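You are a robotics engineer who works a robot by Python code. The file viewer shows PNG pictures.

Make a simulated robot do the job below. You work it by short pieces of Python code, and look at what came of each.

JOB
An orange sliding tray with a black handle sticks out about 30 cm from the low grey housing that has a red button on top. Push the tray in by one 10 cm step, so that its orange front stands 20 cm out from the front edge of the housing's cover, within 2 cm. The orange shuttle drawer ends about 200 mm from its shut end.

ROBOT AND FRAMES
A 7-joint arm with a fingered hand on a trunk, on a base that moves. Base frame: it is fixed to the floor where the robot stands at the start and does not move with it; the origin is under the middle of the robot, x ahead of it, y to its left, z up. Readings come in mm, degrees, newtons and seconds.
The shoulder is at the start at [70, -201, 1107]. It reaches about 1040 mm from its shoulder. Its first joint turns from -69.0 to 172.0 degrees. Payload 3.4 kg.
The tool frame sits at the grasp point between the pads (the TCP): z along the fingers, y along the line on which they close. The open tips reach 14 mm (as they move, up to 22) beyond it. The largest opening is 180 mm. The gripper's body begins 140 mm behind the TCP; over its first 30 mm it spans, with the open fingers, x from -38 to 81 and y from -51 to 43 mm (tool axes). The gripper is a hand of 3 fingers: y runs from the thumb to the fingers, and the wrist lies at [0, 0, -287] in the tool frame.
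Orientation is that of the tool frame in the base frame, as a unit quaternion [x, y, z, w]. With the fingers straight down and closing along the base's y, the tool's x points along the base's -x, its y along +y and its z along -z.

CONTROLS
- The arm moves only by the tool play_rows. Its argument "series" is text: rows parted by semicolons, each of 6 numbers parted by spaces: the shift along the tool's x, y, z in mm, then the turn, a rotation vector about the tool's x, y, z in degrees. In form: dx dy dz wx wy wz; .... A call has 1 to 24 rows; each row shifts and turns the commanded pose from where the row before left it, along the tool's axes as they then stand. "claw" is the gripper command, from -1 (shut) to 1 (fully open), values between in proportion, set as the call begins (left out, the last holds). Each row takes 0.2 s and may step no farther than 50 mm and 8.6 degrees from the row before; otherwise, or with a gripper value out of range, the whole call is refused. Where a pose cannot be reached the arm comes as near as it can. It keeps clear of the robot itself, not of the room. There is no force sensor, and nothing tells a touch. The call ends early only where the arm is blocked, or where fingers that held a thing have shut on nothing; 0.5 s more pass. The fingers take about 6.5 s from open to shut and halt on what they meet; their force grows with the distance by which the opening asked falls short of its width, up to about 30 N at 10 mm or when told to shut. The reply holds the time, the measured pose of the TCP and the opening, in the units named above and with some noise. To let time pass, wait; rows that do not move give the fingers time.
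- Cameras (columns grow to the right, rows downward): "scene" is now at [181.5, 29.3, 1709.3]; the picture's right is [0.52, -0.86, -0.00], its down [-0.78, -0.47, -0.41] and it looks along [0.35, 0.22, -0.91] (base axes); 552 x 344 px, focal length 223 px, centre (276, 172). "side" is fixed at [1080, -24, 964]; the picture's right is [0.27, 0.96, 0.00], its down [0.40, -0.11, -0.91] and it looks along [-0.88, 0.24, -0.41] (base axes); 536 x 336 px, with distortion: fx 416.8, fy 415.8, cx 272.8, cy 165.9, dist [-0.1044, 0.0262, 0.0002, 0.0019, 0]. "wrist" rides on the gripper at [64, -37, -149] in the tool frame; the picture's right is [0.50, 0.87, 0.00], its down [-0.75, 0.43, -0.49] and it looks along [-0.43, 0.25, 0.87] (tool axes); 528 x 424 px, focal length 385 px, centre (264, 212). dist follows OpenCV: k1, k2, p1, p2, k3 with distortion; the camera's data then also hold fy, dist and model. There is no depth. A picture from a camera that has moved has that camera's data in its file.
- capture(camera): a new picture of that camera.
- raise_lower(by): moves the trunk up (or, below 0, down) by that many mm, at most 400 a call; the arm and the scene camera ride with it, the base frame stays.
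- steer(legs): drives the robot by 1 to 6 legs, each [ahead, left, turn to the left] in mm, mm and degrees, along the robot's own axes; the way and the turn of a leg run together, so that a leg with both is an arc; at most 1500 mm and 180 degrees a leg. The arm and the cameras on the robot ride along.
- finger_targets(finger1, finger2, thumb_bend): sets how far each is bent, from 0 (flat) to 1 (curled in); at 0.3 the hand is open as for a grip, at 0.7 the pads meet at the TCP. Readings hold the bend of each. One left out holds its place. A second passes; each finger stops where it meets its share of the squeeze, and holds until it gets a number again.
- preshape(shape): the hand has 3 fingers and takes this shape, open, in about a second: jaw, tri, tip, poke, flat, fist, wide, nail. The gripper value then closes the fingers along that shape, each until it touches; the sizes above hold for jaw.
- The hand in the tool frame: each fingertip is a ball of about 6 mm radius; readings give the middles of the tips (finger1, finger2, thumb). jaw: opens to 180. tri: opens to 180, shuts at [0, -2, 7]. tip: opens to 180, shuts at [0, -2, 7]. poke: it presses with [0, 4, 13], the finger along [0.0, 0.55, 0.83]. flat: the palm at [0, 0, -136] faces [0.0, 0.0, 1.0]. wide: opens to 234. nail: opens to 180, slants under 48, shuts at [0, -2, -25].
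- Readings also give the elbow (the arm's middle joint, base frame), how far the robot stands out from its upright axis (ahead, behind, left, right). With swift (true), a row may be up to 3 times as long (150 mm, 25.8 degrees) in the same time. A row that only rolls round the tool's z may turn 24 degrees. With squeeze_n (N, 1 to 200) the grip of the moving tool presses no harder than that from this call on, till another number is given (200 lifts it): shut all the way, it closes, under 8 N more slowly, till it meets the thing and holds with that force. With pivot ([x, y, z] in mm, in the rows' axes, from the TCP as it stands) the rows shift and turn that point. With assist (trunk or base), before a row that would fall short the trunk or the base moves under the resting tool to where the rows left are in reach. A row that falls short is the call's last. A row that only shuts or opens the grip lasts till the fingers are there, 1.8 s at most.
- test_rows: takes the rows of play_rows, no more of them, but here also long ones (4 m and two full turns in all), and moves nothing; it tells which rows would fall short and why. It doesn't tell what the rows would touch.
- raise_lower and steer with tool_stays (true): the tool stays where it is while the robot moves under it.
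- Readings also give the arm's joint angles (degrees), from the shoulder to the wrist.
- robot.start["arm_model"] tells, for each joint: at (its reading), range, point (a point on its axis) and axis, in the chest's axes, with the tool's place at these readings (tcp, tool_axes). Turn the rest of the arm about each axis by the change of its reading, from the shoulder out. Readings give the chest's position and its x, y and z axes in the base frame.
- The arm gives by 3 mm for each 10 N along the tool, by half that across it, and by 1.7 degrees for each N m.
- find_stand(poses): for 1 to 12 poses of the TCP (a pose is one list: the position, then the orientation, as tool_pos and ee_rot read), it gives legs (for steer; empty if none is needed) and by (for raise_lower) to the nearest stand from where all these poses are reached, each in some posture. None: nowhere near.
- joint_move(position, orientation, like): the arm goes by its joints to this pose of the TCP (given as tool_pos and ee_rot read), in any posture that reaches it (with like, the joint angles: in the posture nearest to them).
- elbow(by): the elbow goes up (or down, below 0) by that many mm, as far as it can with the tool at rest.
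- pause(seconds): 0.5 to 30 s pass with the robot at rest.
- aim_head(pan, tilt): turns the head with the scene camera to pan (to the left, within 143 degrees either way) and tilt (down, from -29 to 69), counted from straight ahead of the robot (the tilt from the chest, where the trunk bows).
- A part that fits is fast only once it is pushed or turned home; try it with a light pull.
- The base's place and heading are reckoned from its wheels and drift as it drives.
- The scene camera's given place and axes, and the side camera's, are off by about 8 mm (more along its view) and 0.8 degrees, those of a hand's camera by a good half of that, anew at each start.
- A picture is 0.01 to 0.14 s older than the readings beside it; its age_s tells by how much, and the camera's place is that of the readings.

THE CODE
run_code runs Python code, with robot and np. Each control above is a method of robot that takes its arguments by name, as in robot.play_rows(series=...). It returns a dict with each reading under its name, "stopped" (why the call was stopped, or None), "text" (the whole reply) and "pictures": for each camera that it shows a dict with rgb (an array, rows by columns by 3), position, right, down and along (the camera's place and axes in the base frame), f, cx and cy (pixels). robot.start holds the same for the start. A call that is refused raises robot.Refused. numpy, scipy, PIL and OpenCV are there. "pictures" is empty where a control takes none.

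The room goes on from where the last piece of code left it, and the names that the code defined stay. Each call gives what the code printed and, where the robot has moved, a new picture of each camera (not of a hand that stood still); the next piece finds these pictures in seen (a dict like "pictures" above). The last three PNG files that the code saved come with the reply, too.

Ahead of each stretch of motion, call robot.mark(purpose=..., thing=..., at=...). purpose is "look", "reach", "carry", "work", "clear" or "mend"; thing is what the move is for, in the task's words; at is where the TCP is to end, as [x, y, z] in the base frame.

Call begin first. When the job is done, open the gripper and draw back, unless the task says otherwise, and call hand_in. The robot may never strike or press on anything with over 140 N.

Request:
begin()

```text
The code runs in /workdir/runs/start0.
t: 0.0
tool_pos: [474.1, 66.1, 810.2]
ee_rot: [0.0, 1.0, 0.0, -0.001]
width: 180.0
shape: jaw
bend: [0.3, 0.3, 0.3]
fingertips: [[83.2, 48.7, 7.3], [-82.8, 48.0, 7.4], [0.2, -96.5, 6.7]]
joint angles: [82.5, 17.1, -74.8, 120.6, 80.4, -106.8, 9.9]
elbow: [433.0, -282.4, 1004.2]
trunk travel left (down, up): [-216.0, 327.0]
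robot x, y, heading: [2.2, 0.1, 0.0]
stands out: [567.0, 280.0, 267.0, 358.0]
chest position: [55.2, -3.1, 1110.0]
chest axes: [[0.985, 0.0004, -0.1725], [0.0, 1.0, 0.0023], [0.1725, -0.0023, 0.985]]
head pan, tilt: [31.1, 65.6]
at 0 s; pictures: scene, wrist, side
```

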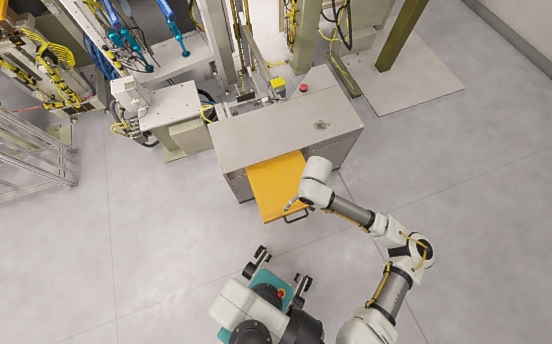

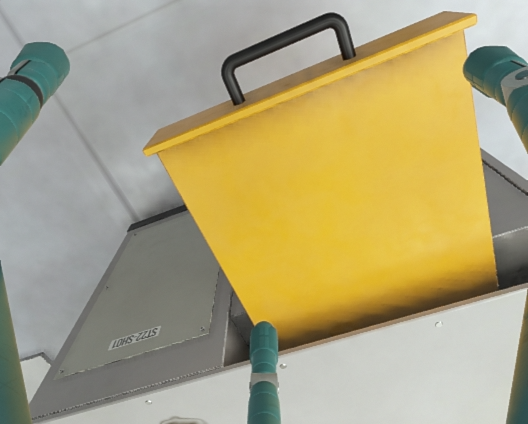

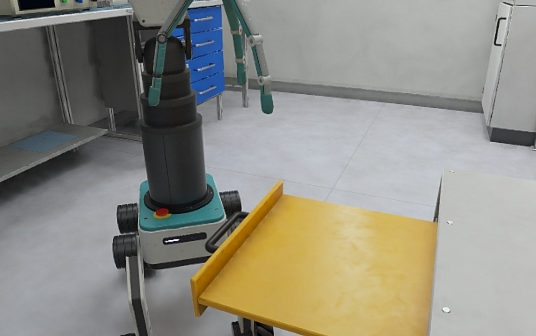

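```python
import cv2, json
from PIL import Image
S=robot.start
print(S.keys())
for k,p in S['pictures'].items():
    print(k,{a:(b if a!='rgb' else b.shape) for a,b in p.items()})
    Image.fromarray(p['rgb']).save(f'{k}0.png')
    im=Image.fromarray(p['rgb']); im=im.resize((im.width*3,im.height*3),Image.BICUBIC); im.save(f'{k}0_big.png')
print(S['arm_model'])
```

```text
dict_keys(['stopped', 'text', 't', 'tool_pos', 'ee_rot', 'width', 'shape', 'bend', 'fingertips', 'joint angles', 'elbow', 'trunk travel left (down, up)', 'robot x, y, heading', 'stands out', 'chest position', 'chest axes', 'head pan, tilt', 'pictures', 'arm_model'])
scene {'position': array([ 181.5,   29.3, 1709.3]), 'right': array([ 0.5167, -0.8561, -0.0041]), 'down': array([-0.7814, -0.4697, -0.4108]), 'along': array([ 0.3498,  0.2155, -0.9117]), 'f': 222.9, 'cx': 276.0, 'cy': 172.0, 'age_s': 0.083, 'rgb': (344, 552, 3)}
wrist {'position': array([409.8,  29.9, 958.8]), 'right': array([-5.005e-01,  8.658e-01,  3.000e-04]), 'down': array([0.7544, 0.436 , 0.4908]), 'along': array([ 0.4248,  0.2457, -0.8713]), 'f': 385.4, 'cx': 264.0, 'cy': 212.0, 'age_s': 0.079, 'rgb': (424, 528, 3)}
side {'position': array([1080.,  -24.,  964.]), 'right': array([0.2671, 0.9637, 0.    ]), 'down': array([ 0.3985, -0.1105, -0.9105]), 'along': array([-0.8774,  0.2432, -0.4136]), 'f': 416.8, 'cx': 272.8, 'cy': 165.9, 'fy': 415.8, 'dist': array([-0.1044,  0.0262,  0.0002,  0.0019,  0.    ]), 'model': 'radial', 'age_s': 0.08, 'rgb': (336, 536, 3)}
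{'at': [82.53, 17.07, -74.83, 120.62, 80.36, -106.81, 9.95], 'range': [[-66.0, 170.0], [-23.0, 147.0], [-147.0, 147.0], [2.0, 144.0], [-164.0, 164.0], [-115.0, 115.0], [-172.0, 172.0]], 'point': [[15.4, -123.5, 0.3], [15.3, -198.4, 0.5], [124.8, -232.4, -13.3], [390.3, -282.0, -38.5], [397.5, -167.7, -9.5], [410.5, 71.8, 62.7], [420.2, 71.6, 8.6]], 'axis': [[-0.0004, -1.0, 0.0023], [-0.126, -0.0022, -0.992], [0.9482, -0.2942, -0.1198], [0.0453, -0.248, 0.9677], [-0.2125, 0.9441, 0.2519], [0.9699, 0.1724, 0.1719], [0.1752, -0.0042, -0.9845]], 'slides': [False, False, False, False, False, False, False], 'tcp': [460.9, 70.6, -220.0], 'tool_axes': [[-0.9845, 0.0003, -0.1752], [0.001, 1.0, -0.0041], [0.1752, -0.0042, -0.9845]]}
at 0 s; pictures: wrist0_big.png, side0.png, side0_big.png
```

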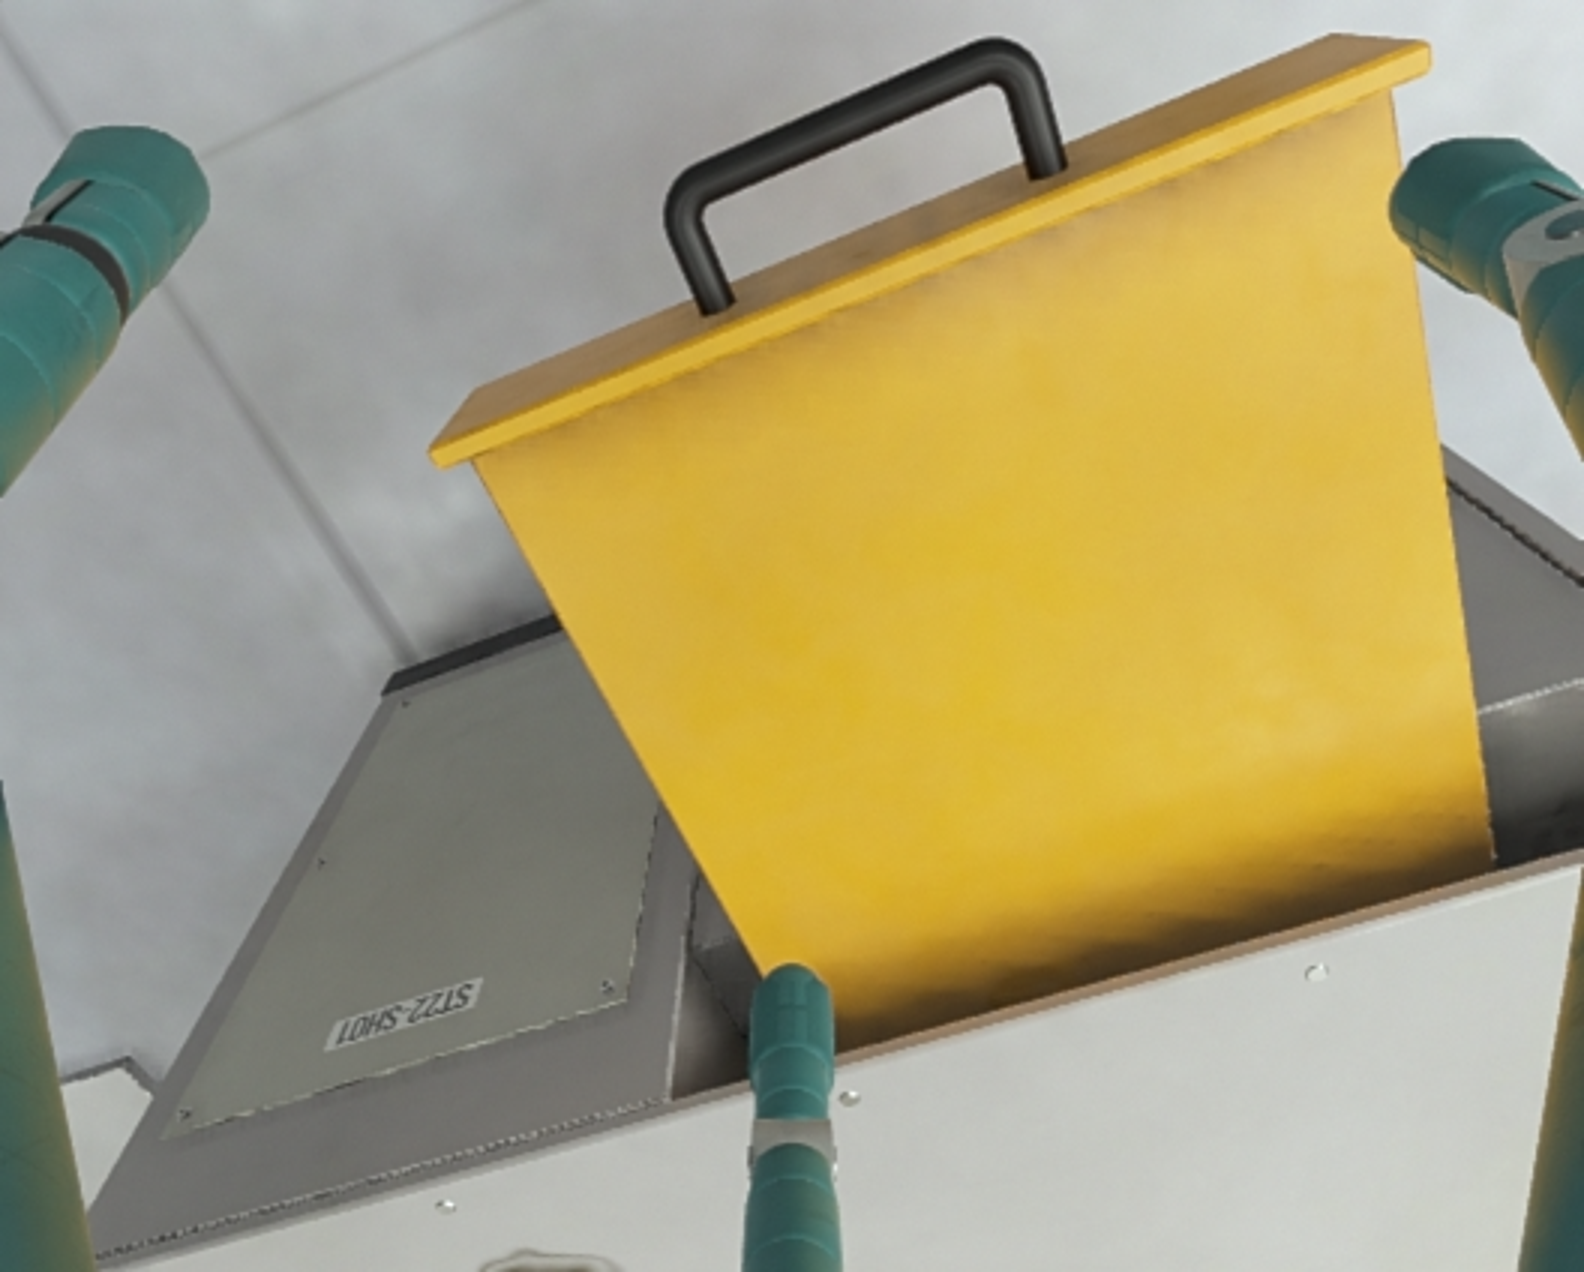

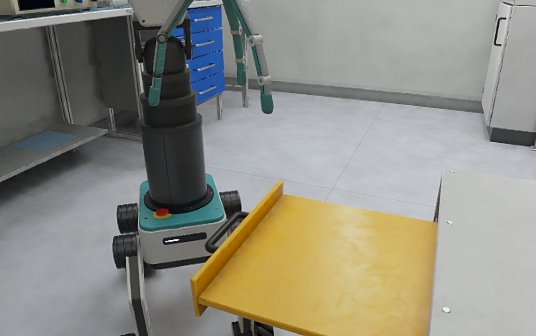

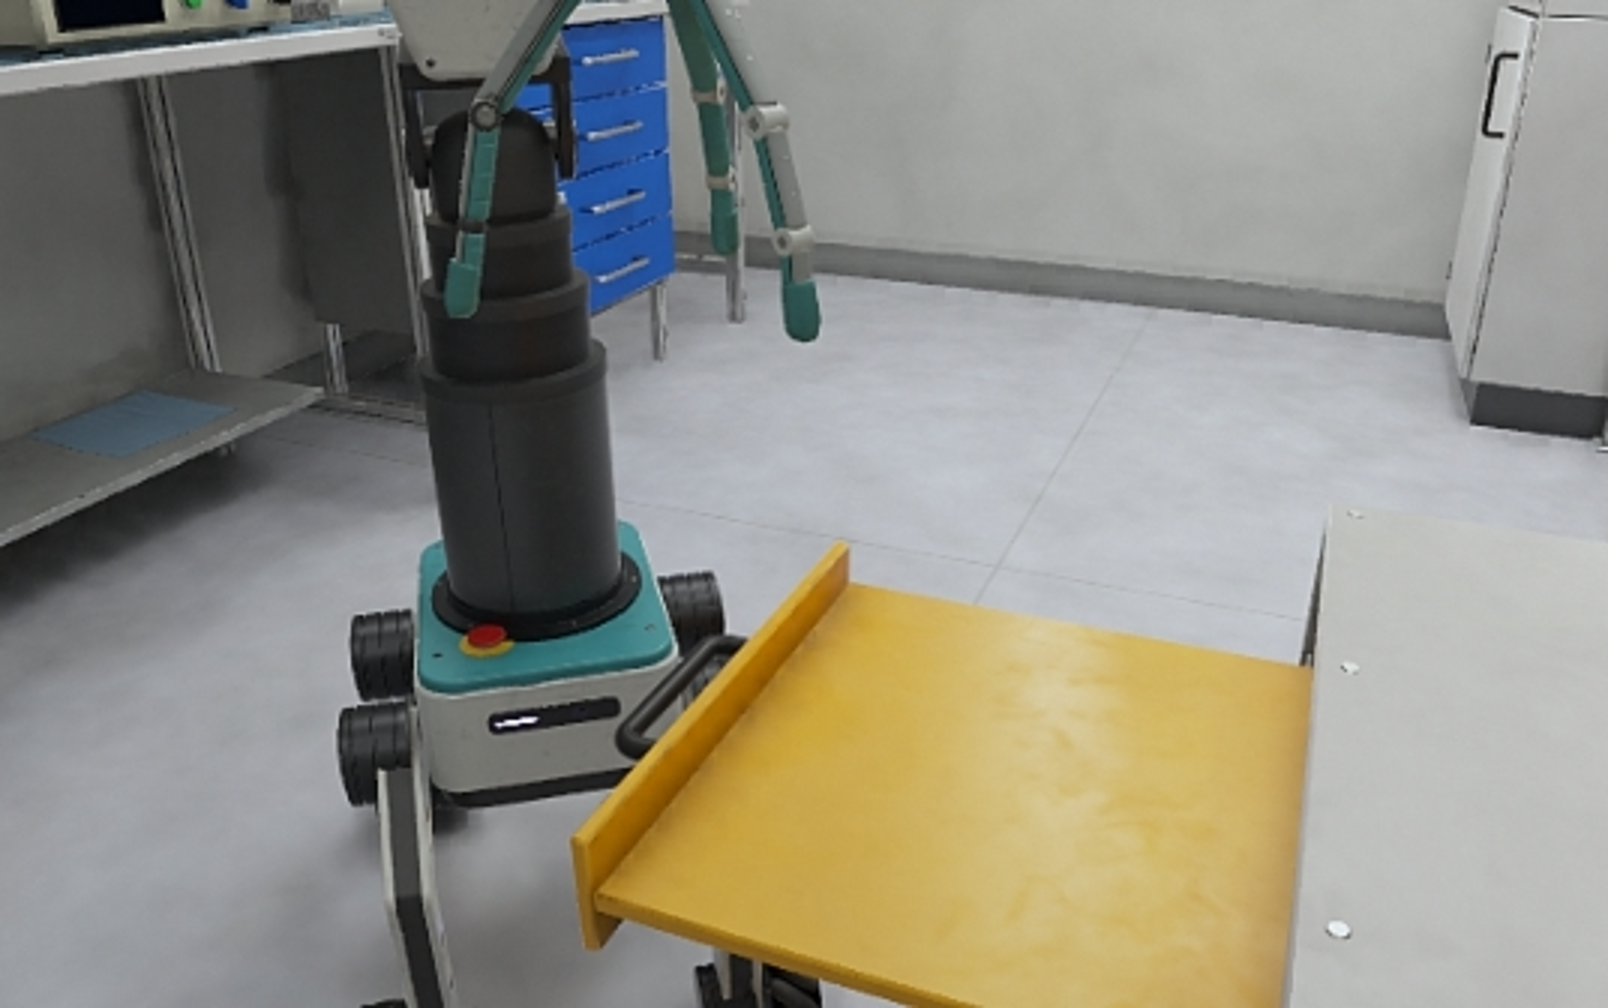

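```python
def crop(p,x0,y0,x1,y1,s,name,grid=10):
    a=p['rgb'] if isinstance(p,dict) else p
    im=cv2.resize(np.ascontiguousarray(a[y0:y1,x0:x1]),None,fx=s,fy=s,interpolation=cv2.INTER_CUBIC)
    for x in range((x0//grid+1)*grid,x1,grid):
        X=int((x-x0+.5)*s); cv2.line(im,(X,0),(X,8),(255,0,0),1); cv2.putText(im,str(x),(X-12,22),0,.4,(255,0,0),1)
    for y in range((y0//grid+1)*grid,y1,grid):
        Y=int((y-y0+.5)*s); cv2.line(im,(0,Y),(8,Y),(255,0,0),1); cv2.putText(im,str(y),(10,Y+4),0,.4,(255,0,0),1)
    Image.fromarray(im).save(name)
P0=S['pictures']
crop(P0['scene'],195,60,375,235,7,'c1.png')
crop(P0['side'],180,165,320,330,8,'c2.png')
```

```text
at 0 s; pictures: c1.png, c2.png
```

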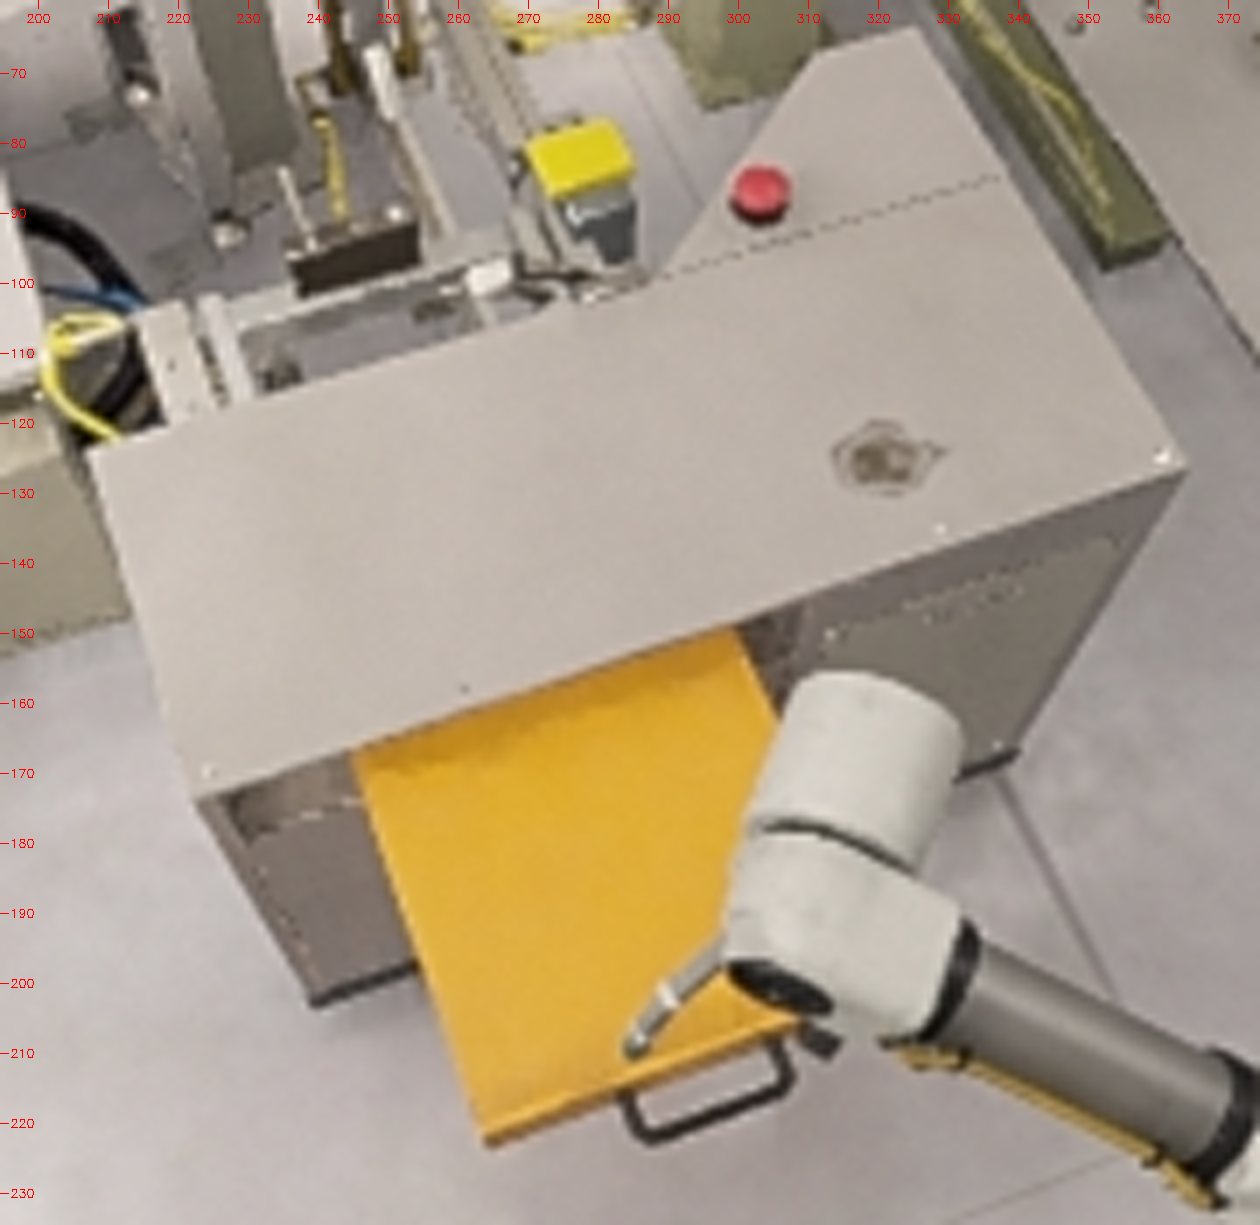

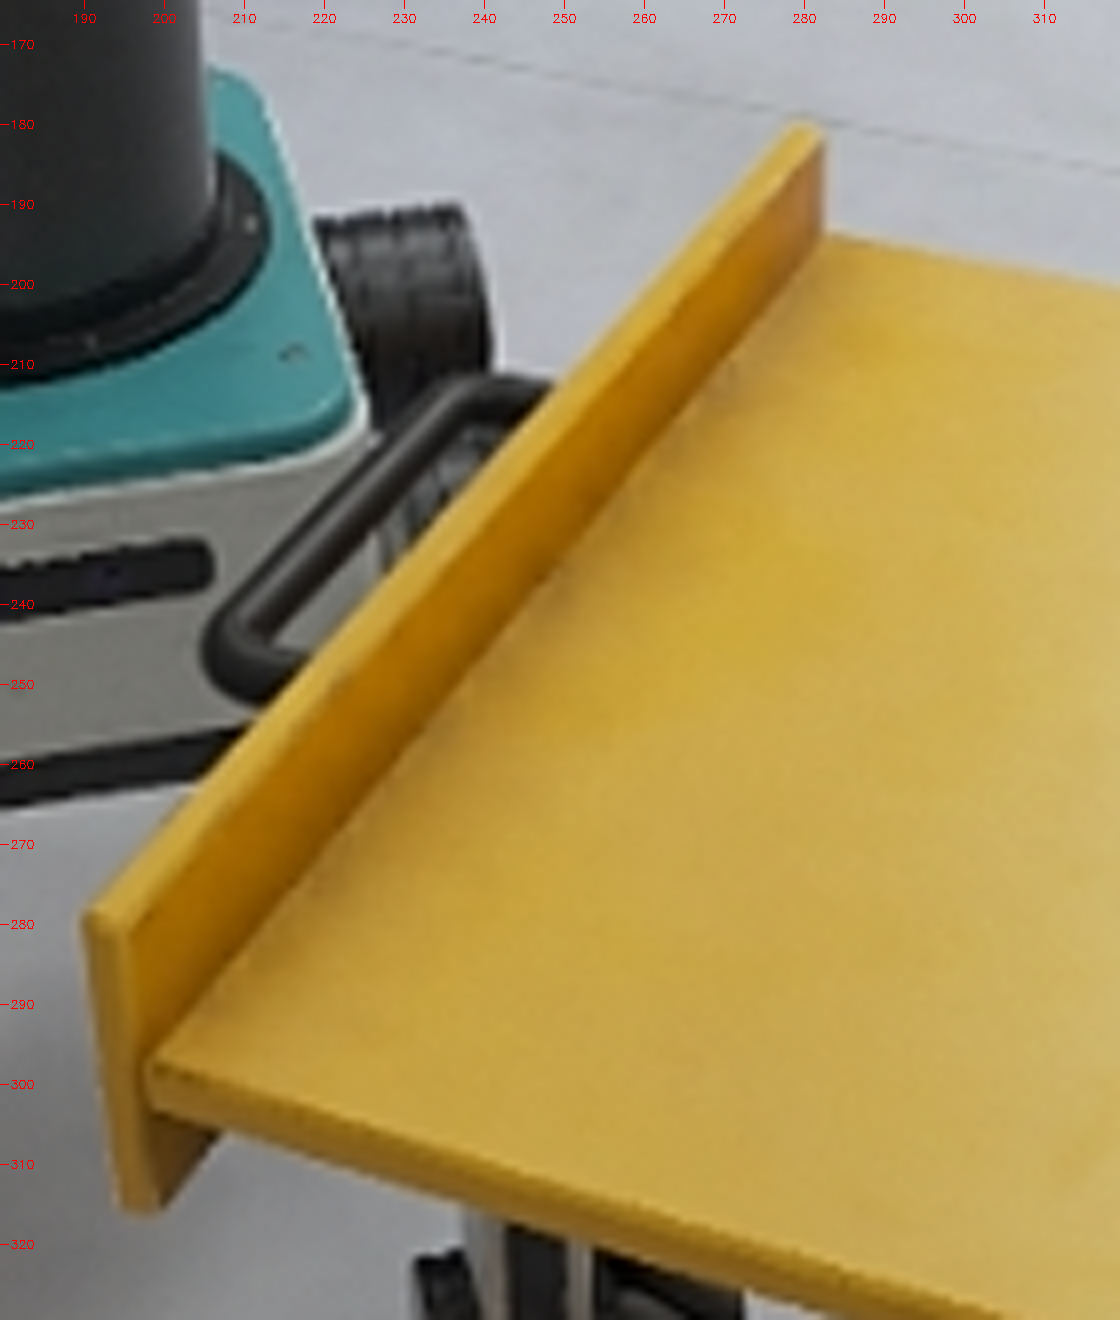

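```python
def ray(p,u,v):
    if 'dist' in p and p['dist'] is not None:
        K=np.array([[p['f'],0,p['cx']],[0,p['fy'],p['cy']],[0,0,1]])
        x,y=cv2.undistortPoints(np.array([[[u,v]]],float),K,np.array(p['dist'])).ravel()
    else: x,y=(u-p['cx'])/p['f'],(v-p['cy'])/p['f']
    d=x*np.array(p['right'])+y*np.array(p['down'])+np.array(p['along'])
    return np.array(p['position']),d/np.linalg.norm(d)
def proj(p,X):
    d=np.array(X,float)-p['position']; x,y,z=d@p['right'],d@p['down'],d@p['along']
    x/=z;y/=z
    if 'dist' in p:
        k1,k2,p1,p2,k3=p['dist']; r=x*x+y*y; g=1+k1*r+k2*r*r+k3*r**3
        x,y=x*g+2*p1*x*y+p2*(r+2*x*x), y*g+p1*(r+2*y*y)+2*p2*x*y
    return np.array([p['cx']+p['f']*x,p['cy']+p.get('fy',p['f'])*y])
def tri(obs,P=P0):
    A=np.zeros((3,3));b=np.zeros(3);R=[]
    for k,(u,v) in obs.items():
        o,d=ray(P[k],u,v);M=np.eye(3)-np.outer(d,d);A+=M;b+=M@o;R.append((M,o))
    X=np.linalg.solve(A,b)
    return X,[round(float(np.linalg.norm(M@(X-o))),1) for M,o in R]
b=lambda x,y:((x+.5)/3-.5,(y+.5)/3-.5)
pts={
'topR':{'wrist':b(430,450),'side':(190,278.5)},
'topL':{'wrist':b(1428,43),'side':(278.5,179.7),'scene':(263.3,220.9)},
'botR':{'wrist':b(475,388),'side':(194.5,316)},
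'botL':{'wrist':b(1333,33),'scene':(264.2,223.6)},
'trayR':{'wrist':b(474,460),'side':(198,297)},
's1':{'side':b(1355,514),'scene':(224.3,170)},
's2':{'side':b(1349,667),'scene':(261,158),'wrist':b(1316,971)},
's3':{'side':b(1338,930),'wrist':b(849,1098)},
's4':{'scene':(329,135),'wrist':b(446,1206)},
'hR':{'wrist':b(688,195),'side':(208.5,246),'scene':(306.7,214.3)},
'hL':{'wrist':b(1005,62),'side':(239,213.5),'scene':(287,221.7)},
'covL':{'side':b(1331,505),'scene':(222.3,174)},
'f1':{'side':b(725,243),'scene':(285.3,209)},
'f2':{'side':b(802,325),'wrist':b(792,990)},
}
for k,o in pts.items():
    X,e=tri(o);print(k,X.round(1),e)
from scipy.spatial.transform import Rotation as Rot
R0=Rot.from_quat(S['ee_rot'])
for f in S['fingertips']:
    X=np.array(S['tool_pos'])+R0.apply(f); print(X,[ (k,proj(P0[k],X).round(1)) for k in P0])
```

```text
topR [596.2 -11.1 573.4] [1.8, 1.8]
topL [339.3 199.6 584.8] [9.6, 6.7, 13.9]
botR [596.9 -11.7 501.7] [1.2, 1.2]
botL [339.8 197.1 538. ] [11.0, 11.0]
trayR [ 6.053e+02 -6.000e-01  5.447e+02] [4.3, 4.3]
s1 [462.4 524.8 618.7] [7.4, 7.4]
s2 [619.6 399.4 611.7] [3.4, 12.6, 10.2]
s3 [778.  273.2 605.1] [1.4, 1.4]
s4 [993.  151.9 571. ] [1.5, 1.5]
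hR [489.9  31.9 551.4] [10.2, 5.6, 12.4]
hL [403.6 100.7 555.7] [9.5, 4.7, 11.4]
covL [439.3 522.4 615. ] [6.6, 6.6]
f1 [402.3 116.2 808.4] [6.8, 6.8]
f2 [552.6 113.1 802.2] [1.0, 1.0]
[390.88556641 114.8        803.06641443] [('scene', array([285.4, 212.9])), ('wrist', array([479.2,  72.7])), ('side', array([243.2,  81.7]))]
[556.88503441 114.1        802.63441497] [('scene', array([304.6, 181. ])), ('wrist', array([262.7, 336.9])), ('side', array([267.9, 108.9]))]
[473.88660041 -30.4        803.5004134 ] [('scene', array([326.1, 213.8])), ('wrist', array([44. , 70.7])), ('side', array([156.9, 100.7]))]
at 0 s; pictures: none, as the robot has not moved
```

```python
crop(P0['wrist'],130,0,370,180,6,'c1.png')
crop(P0['wrist'],400,0,528,320,4,'c2.png')
crop(P0['side'],130,40,290,130,8,'c3.png')
```

```text
at 0 s; pictures: c1.png, c2.png, c3.png
```

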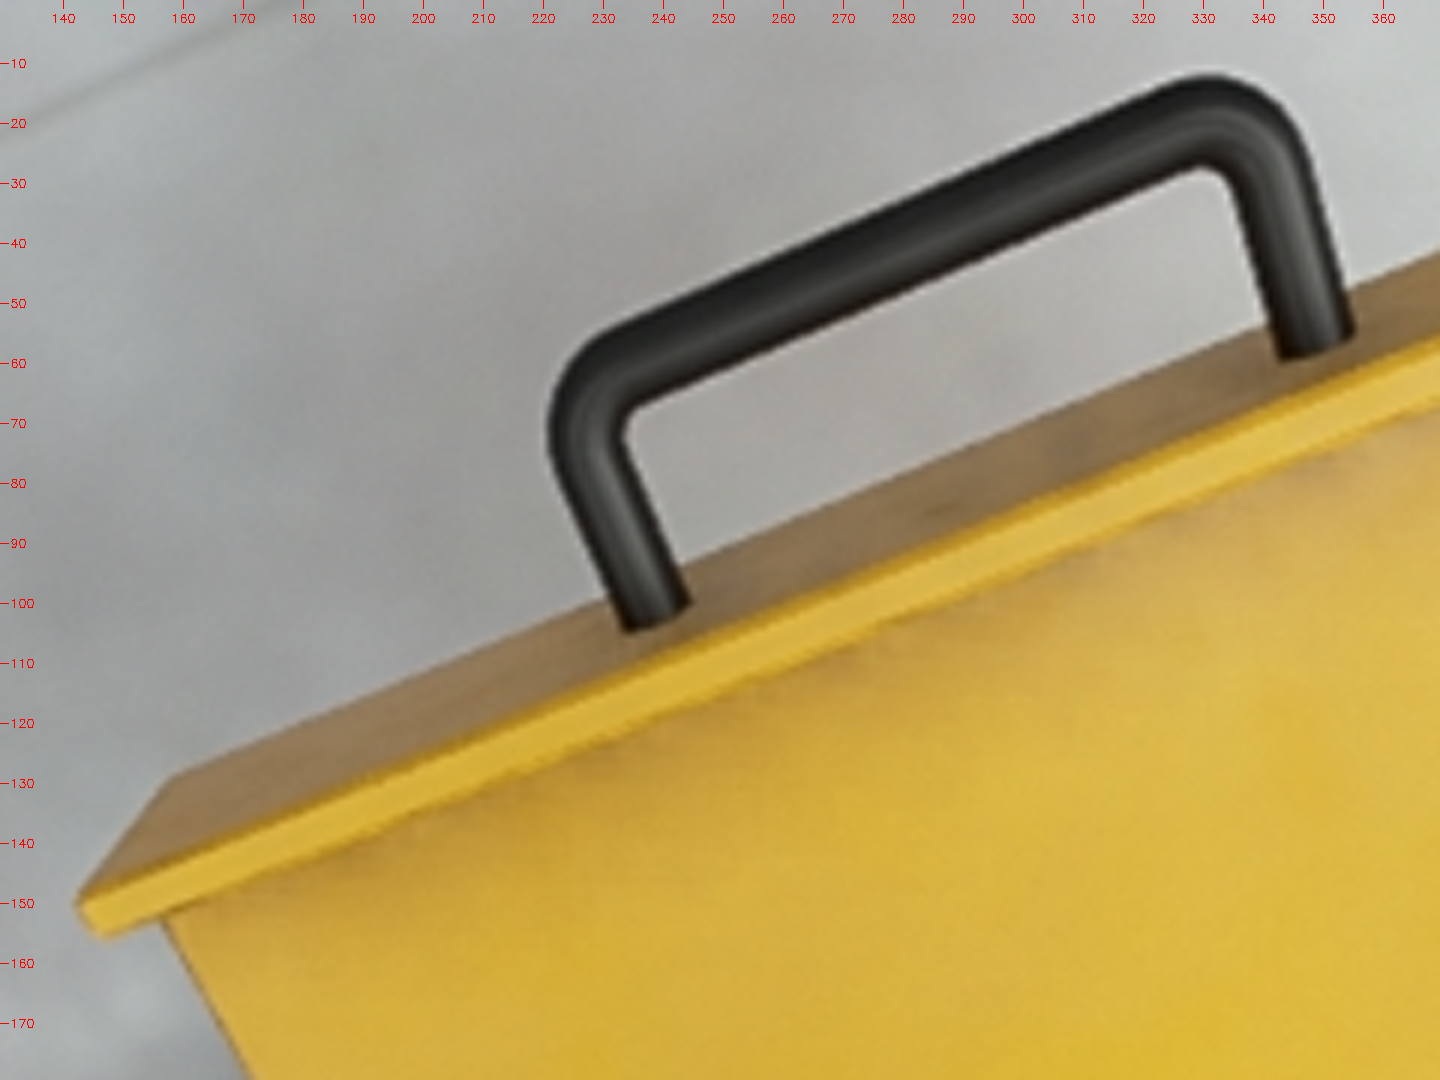

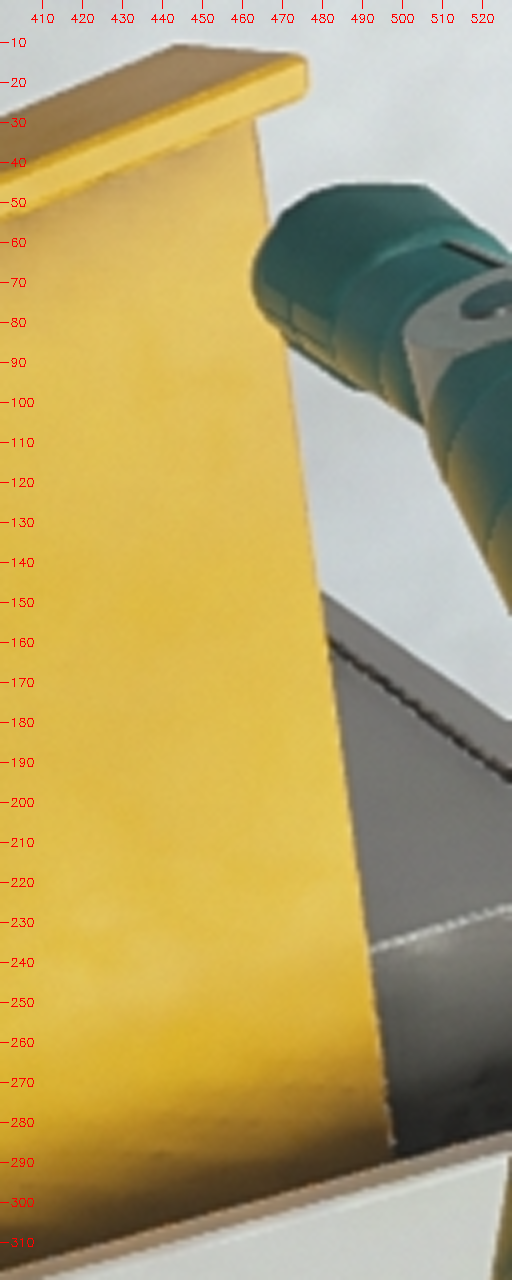

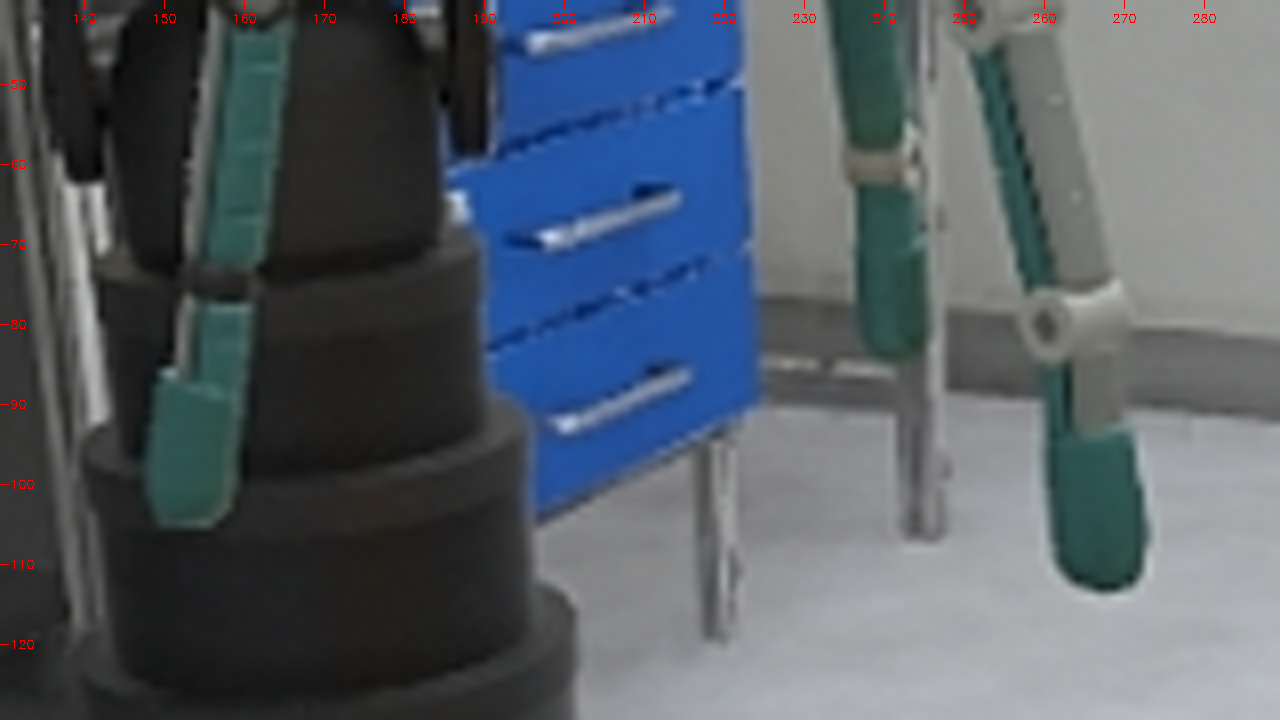

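```python
crop(P0['side'],400,155,480,336,7,'c4.png')
crop(P0['wrist'],10,190,330,424,5,'c5.png')
```

```text
at 0 s; pictures: c4.png, c5.png
```

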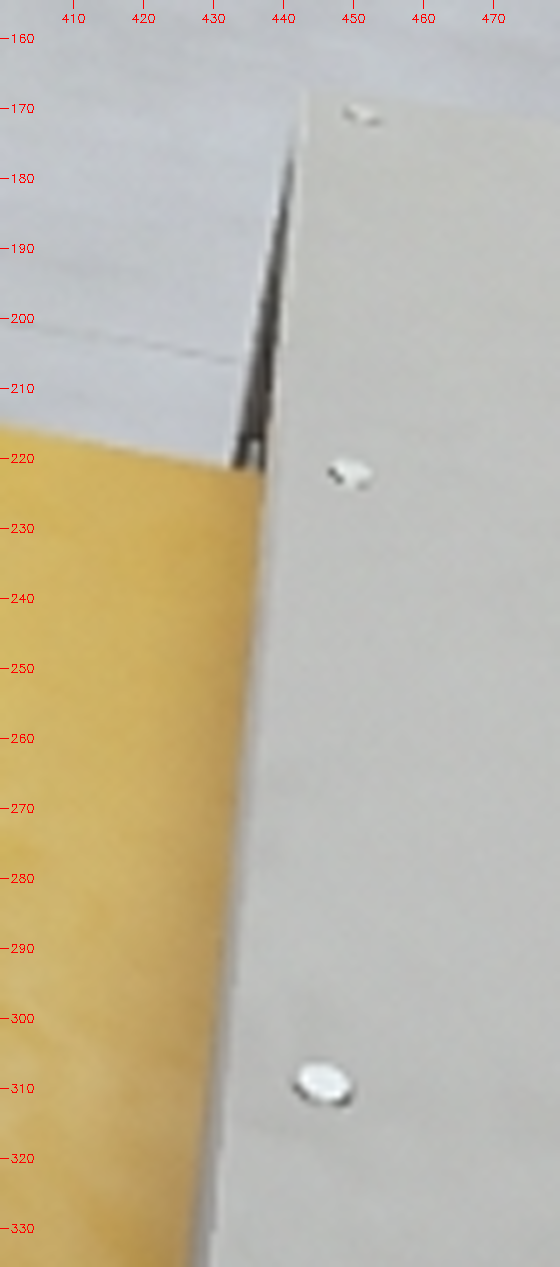

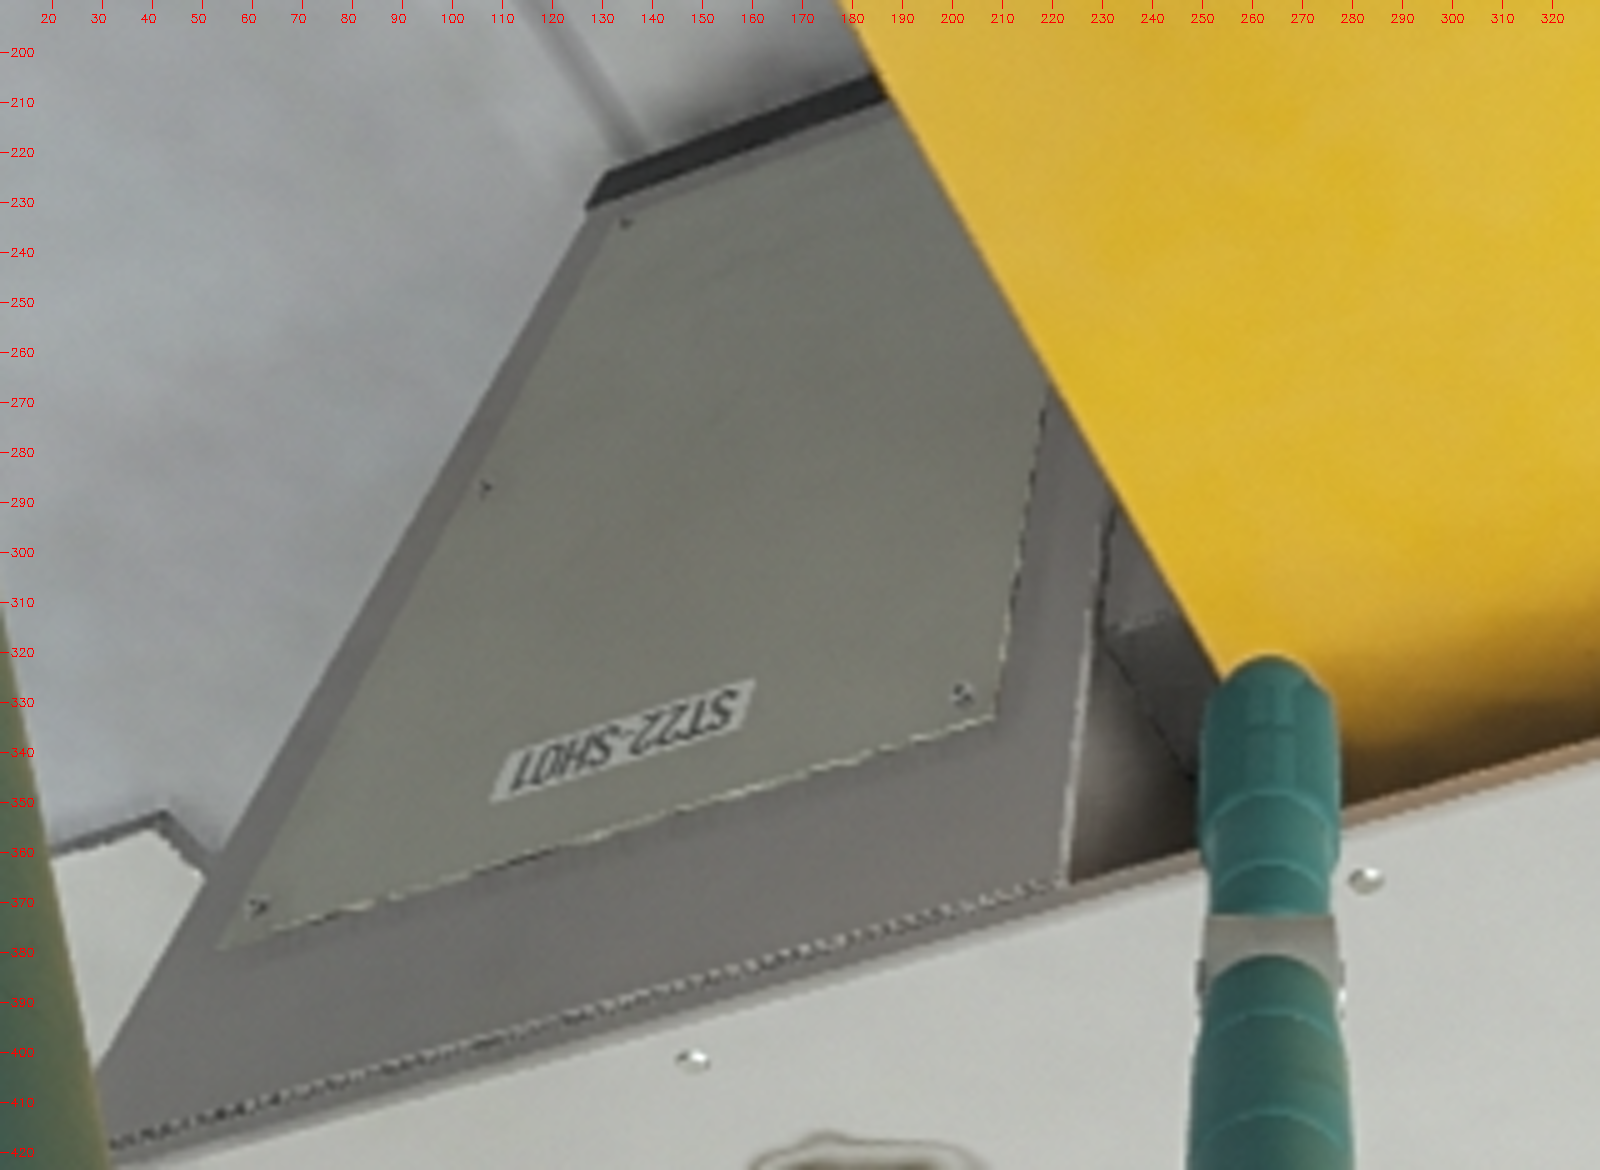

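```python
from scipy.optimize import least_squares
def adj(p,c):
    # c: shift (right,down,along) mm, rot deg in camera axes
    B=np.array([p['right'],p['down'],p['along']]).T
    q=dict(p); q['position']=np.array(p['position'])+B@c[:3]
    B2=B@Rot.from_rotvec(np.radians(c[3:])).as_matrix()
    q['right'],q['down'],q['along']=B2.T
    return q
init=dict(x0=468,y0=94,yaw=51,W=165,zt=578,zb=508,th=8,Wt=160,ztr=550,hd=40,hw=55,zh=552,D=300,zc=610,sa=315,s1=335,sp=203,cL=350,cR=-490,fa=300,fR=-490,fL=350,cb=620)
names=list(init)
def Wd(m,a,l,z):
    c,s=np.cos(np.radians(m['yaw'])),np.sin(np.radians(m['yaw']))
    return np.array([m['x0']+a*c-l*s,m['y0']+a*s+l*c,z])
tips0=[np.array(S['tool_pos'])+R0.apply(f) for f in S['fingertips']]
def obs0(m):
    w=lambda *a:Wd(m,*a)
    pt=[ # cam, X, uv, sigma
     ('wrist',w(0,-m['W'],m['zt']),(141.5,149.5),.8),('side',w(0,-m['W'],m['zt']),(189.7,278.5),.6),
     ('wrist',w(m['th'],-m['W'],m['zt']),(146,156.5),.8),('side',w(m['th'],-m['W'],m['zt']),(195.5,280.3),.8),
     ('wrist',w(0,m['W'],m['zt']),(476,13),.8),('side',w(0,m['W'],m['zt']),(278.7,179.3),.6),('scene',w(0,m['W'],m['zt']),(263.2,221.7),.8),
     ('wrist',w(m['th'],m['W'],m['zt']),(477,23.5),.8),('side',w(m['th'],m['W'],m['zt']),(283,180.5),.8),
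     ('wrist',w(0,-m['W'],m['zb']),(158,128.7),.8),('side',w(0,-m['W'],m['zb']),(194.5,316),.8),
     ('wrist',w(0,m['W'],m['zb']),(443.5,10.3),.8),('scene',w(0,m['W'],m['zb']),(264.2,223.8),.8),
     ('side',w(m['th'],-m['Wt'],m['ztr']),(198.3,296.5),.8),
     ('wrist',w(0,-m['hw'],m['zh']),(239,102.3),.8),('wrist',w(0,m['hw'],m['zh']),(349.2,57),.8),
     ('side',w(m['sa'],m['s1'],m['zc']+1),(451.3,170.7),.5),('scene',w(m['sa'],m['s1'],m['zc']+1),(224.3,170),.5),
     ('side',w(m['sa'],m['s1']-m['sp'],m['zc']+1),(449.5,222),.5),('scene',w(m['sa'],m['s1']-m['sp'],m['zc']+1),(260.7,158),.7),('wrist',w(m['sa'],m['s1']-m['sp'],m['zc']+1),b(1316,971),.5),
     ('side',w(m['sa'],m['s1']-2*m['sp'],m['zc']+1),(445.7,309.5),.5),('wrist',w(m['sa'],m['s1']-2*m['sp'],m['zc']+1),(282.8,365.4),.5),
     ('scene',w(m['sa'],m['s1']-3*m['sp'],m['zc']+1),(328.8,135.2),.7),('wrist',w(m['sa'],m['s1']-3*m['sp'],m['zc']+1),(148.1,401.5),.5),
     ('scene',w(m['sa'],m['s1']-4*m['sp'],m['zc']+1),(360.5,124.8),.6),
     ('side',w(m['D'],m['cL'],m['zc']),(443,167.5),.8),('scene',w(m['D'],m['cL'],m['zc']),(222.2,173.8),.6),
     ('scene',w(m['D'],m['cR'],m['zc']),(364.3,126),.6),
     ('scene',w(m['cb'],m['cL'],m['zc']),(207,124),.6),
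     ('scene',w(m['fa'],m['fR'],0),(340,168),.8),('wrist',w(m['fa'],m['fR'],0),(130.5,224),.8),('scene',w(m['fa'],m['fL'],0),(239,203.8),.8),
     ('side',tips0[0],(241,80.7),1),('side',tips0[1],(267.2,108.3),1),('side',tips0[2],(153.3,101),1.5),
     ('scene',tips0[0],(285.3,209.3),1),('wrist',tips0[1],(263.5,333),2.5),
    ]
    ln=[ # cam, X1, X2, uv, sigma
    ]
    def L(cam,A,B,uvs,s):
        for uv in uvs: ln.append((cam,A,B,uv,s))
    bar=(w(-m['hd'],-50,m['zh']),w(-m['hd'],50,m['zh']))
    L('wrist',*bar,[(245,55.3),(315,24.6)],.7); L('side',*bar,[(214,237.7),(230,221.2)],.7); L('scene',*bar,[(296,219)],.6)
    L('wrist',w(-40,-m['hw'],m['zh']),w(0,-m['hw'],m['zh']),[(229.7,80)],.8)
    L('wrist',w(-40,m['hw'],m['zh']),w(0,m['hw'],m['zh']),[(344,40)],.8)
    L('scene',w(-40,m['hw'],m['zh']),w(0,m['hw'],m['zh']),[(284.5,218)],.7)
    L('scene',w(-40,-m['hw'],m['zh']),w(0,-m['hw'],m['zh']),[(306,210.5)],.7)
    ce=(w(m['D'],-200,m['zc']),w(m['D'],200,m['zc']))
    L('wrist',*ce,[(100,405.2),(200,378.3),(300,351),(420,318.3),(510,292.7)],1.2)
    L('side',*ce,[(429.7,330),(435.8,250)],1)
    tR=(w(10,-m['Wt'],m['ztr']),w(300,-m['Wt'],m['ztr'])); tL=(w(10,m['Wt'],m['ztr']),w(300,m['Wt'],m['ztr']))
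    L('wrist',*tR,[(156.5,153),(177,190),(253.5,325)],.8); L('side',*tR,[(240,308.2),(300,324.7)],1)
    L('scene',*tR,[(299.5,149),(305.5,161.5)],.7)
    L('wrist',*tL,[(463,29.5),(480,148),(498,285)],.8); L('side',*tL,[(284,193.3),(319,200),(400,215),(432,221.3)],.7)
    L('scene',*tL,[(245,167.5),(254.3,197),(261,216)],.7)
    return pt,ln
cams=['scene','side','wrist']
prior={'scene':[6,6,10,.6,.6,.6],'side':[6,6,10,.6,.6,.6],'wrist':[3.5,3.5,5,.4,.4,.4]}
def resid_set(P,C,pt,ln):
    Q={k:adj(P[k],C[k]) for k in P}; r=[]
    for c,X,uv,s in pt: r+=list((proj(Q[c],X)-uv)/s)
    for c,A,B,uv,s in ln:
        o,d=ray(Q[c],*uv); n=np.cross(A-o,B-o); n/=np.linalg.norm(n); r.append(n@d*Q[c]['f']/s)
    return r
def unpack(x):
    m=dict(zip(names,x)); C={k:x[len(names)+6*i:len(names)+6*i+6] for i,k in enumerate(cams)}; return m,C
def res(x):
    m,C=unpack(x); r=resid_set(P0,C,*obs0(m))
    for k in cams: r+=list(C[k]/prior[k])
    return np.array(r)
sol=least_squares(res,np.r_[list(init.values()),np.zeros(18)],loss='soft_l1')
m,C=unpack(sol.x); sd=np.sqrt(np.diag(np.linalg.inv(sol.jac.T@sol.jac)))
for n,s in zip(names,sd): print(n,round(m[n],1),'+-',round(s,1))
print({k:v.round(2) for k,v in C.items()}); print(res(sol.x).round(1))
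```

```text
x0 463.0 +- 1.8
y0 94.7 +- 1.2
yaw 51.9 +- 0.3
W 169.4 +- 1.4
zt 578.5 +- 2.4
zb 507.8 +- 3.1
th 9.3 +- 0.6
Wt 169.3 +- 1.5
ztr 549.3 +- 2.7
hd 41.0 +- 0.7
hw 59.9 +- 0.7
zh 549.3 +- 2.9
D 314.6 +- 2.8
zc 608.0 +- 2.4
sa 331.0 +- 2.8
s1 278.2 +- 2.5
sp 207.9 +- 1.7
cL 294.0 +- 3.4
cR -569.7 +- 6.0
fa 312.9 +- 3.4
fR -577.0 +- 3.6
fL 299.8 +- 7.3
cb 656.8 +- 7.4
{'scene': array([ 2.57, -0.08,  0.35, -0.93, -0.26, -0.26]), 'side': array([-2.85,  0.75, 10.78,  0.13,  0.38,  0.25]), 'wrist': array([ 0.04,  2.01, -0.7 , -0.02, -0.04,  0.03])}
[-0.1 -0.4  0.5 -0.1 -0.   0.5  0.2 -0.2 -0.1 -0.3 -0.1  0.6  0.4 -0.
  0.2  0.1 -0.2 -0.1 -0.4 -0.1  0.  -0.  -0.1 -0.4  0.1  0.5 -1.  -0.4
  0.3  0.5 -0.1  0.7 -0.2  0.5 -0.4 -0.1  0.2  0.1 -0.3 -0.2  0.2  0.1
 -0.1 -0.1 -0.3 -0.2 -0.2  0.   0.1 -0.1  0.1 -0.3 -0.1 -0.4 -0.2 -0.4
  0.   0.1  0.4 -0.1 -0.9  0.5 -0.2  0.3  0.1  0.4  0.4  0.3 -0.2 -0.1
  0.2 -0.5  0.3 -0.  -0.2 -0.1  0.3 -0.1 -0.5 -0.1  0.3 -0.1  0.4 -0.2
 -0.  -0.3 -0.   0.   0.1 -0.5  0.7 -0.5 -0.2  0.4  0.8 -0.9 -2.2  0.4
  0.5  0.4 -0.7 -0.3  0.2  0.4  0.3  0.8  0.4 -0.8 -0.7  0.4 -0.   0.
 -1.6 -0.4 -0.4 -0.5  0.1  1.1  0.2  0.6  0.4  0.   0.6 -0.1 -0.1 -0.1
  0.1]
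at 0 s; pictures: none, as the robot has not moved
```

```python
def axes(m):
    y=np.radians(m['yaw']); return np.array([np.cos(y),np.sin(y),0]),np.array([-np.sin(y),np.cos(y),0])
a,l=axes(m); ez=np.array([0,0,1.])
def Rtool(t):
    t=np.radians(t); z=-np.cos(t)*ez+np.sin(t)*a; y=np.cos(t)*a+np.sin(t)*ez
    return Rot.from_matrix(np.array([np.cross(y,z),y,z]).T)
def rows(p,R,poses):
    out=[]
    for q,Q in poses:
        d=R.inv().apply(q-p); w=np.degrees((R.inv()*Q).as_rotvec())
        out.append(' '.join(f'{v:.3f}' for v in np.r_[d,w])); p,R=q,Q
    return '; '.join(out)
H=Wd(m,-m['hd'],0,m['zh']); print(H)
p0=np.array(S['tool_pos'])
for t in (15,30,40):
    Rt=Rtool(t); z=Rt.apply([0,0,1])
    r=robot.test_rows(series=rows(p0,R0,[(H-60*z,Rt),(H,Rt),(H+107*a,Rt),(H+107*a-150*z,Rt)]))
    print(t,r['text'])
```

```text
[437.68944043  62.436585   549.26512828]
15 every row is in reach
fingertips at the last pose, as now bent (base frame): [[444.0, 207.0, 701.0], [574.0, 104.0, 702.0], [423.0, 46.0, 664.0]]
30 every row is in reach
fingertips at the last pose, as now bent (base frame): [[420.0, 176.0, 699.0], [550.0, 73.0, 699.0], [408.0, 26.0, 627.0]]
40 every row is in reach
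fingertips at the last pose, as now bent (base frame): [[404.0, 156.0, 691.0], [535.0, 53.0, 691.0], [401.0, 18.0, 599.0]]
at 0 s; pictures: scene, wrist, side
```

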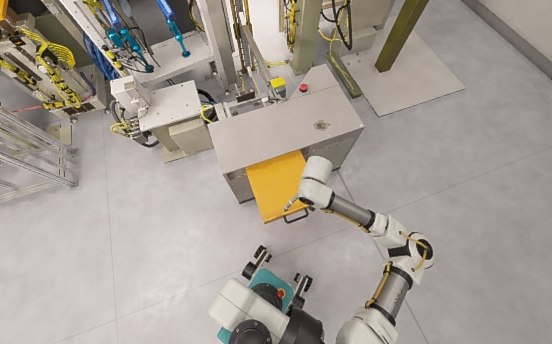

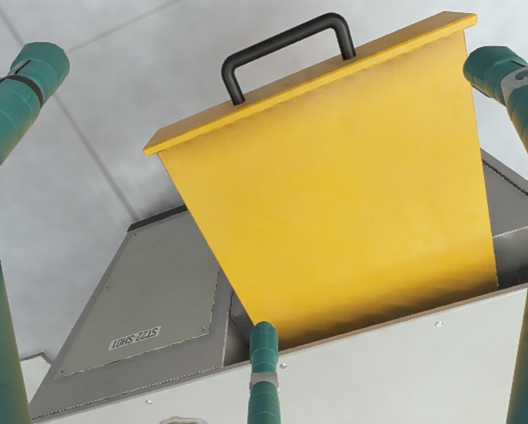

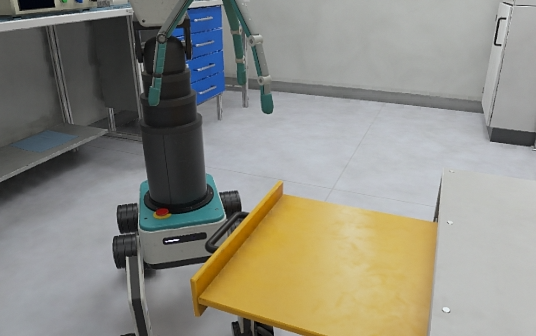

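```python
Rg=Rtool(30); zg=Rg.apply([0,0,1]); yg=Rg.apply([0,1,0])
pre=H-50*zg; ctl=H-130*zg
N=22; poses=[]
rv=(R0.inv()*Rg).as_rotvec()
for i in range(1,N+1):
    u=i/N; s=u*u*(3-2*u)
    q=(1-s)**2*p0+2*s*(1-s)*ctl+s*s*pre
    ur=min(1,u/0.9); sr=ur*ur*(3-2*ur)
    poses.append((q,R0*Rot.from_rotvec(rv*sr)))
robot.mark(purpose='reach',thing='black handle of the orange tray',at=[float(v) for v in H.round(1)])
r1=robot.play_rows(series=rows(p0,R0,poses),claw=-0.55)
print(r1['text']); print(pre,Rg.as_quat())
```

```text
t: 5.7
tool_pos: [422.7, 43.6, 592.9]
ee_rot: [0.316, 0.913, 0.244, 0.087]
width: 39.8
shape: jaw
bend: [0.61, 0.61, 0.61]
fingertips: [[22.6, 12.7, 7.2], [-22.4, 13.6, 6.5], [-0.5, -25.4, 7.4]]
joint angles: [46.2, 39.7, -91.8, 130.1, 14.7, -67.1, 43.7]
elbow: [256.9, -422.5, 850.8]
joints allow a turn about the tool's z of: [200.0, -270.0]
trunk travel left (down, up): [-216.0, 327.0]
robot x, y, heading: [2.2, 0.1, 0.0]
stands out: [473.0, 280.0, 267.0, 493.0]
chest position: [53.7, -4.0, 1109.2]
chest axes: [[0.9851, 0.0006, -0.1721], [0.0, 1.0, 0.0035], [0.1721, -0.0035, 0.9851]]
head pan, tilt: [31.1, 65.6]
[422.25454677  42.77026715 592.56639846] [0.31548037 0.91295391 0.24462526 0.08453271]
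at 6 s; pictures: scene, wrist, side
```

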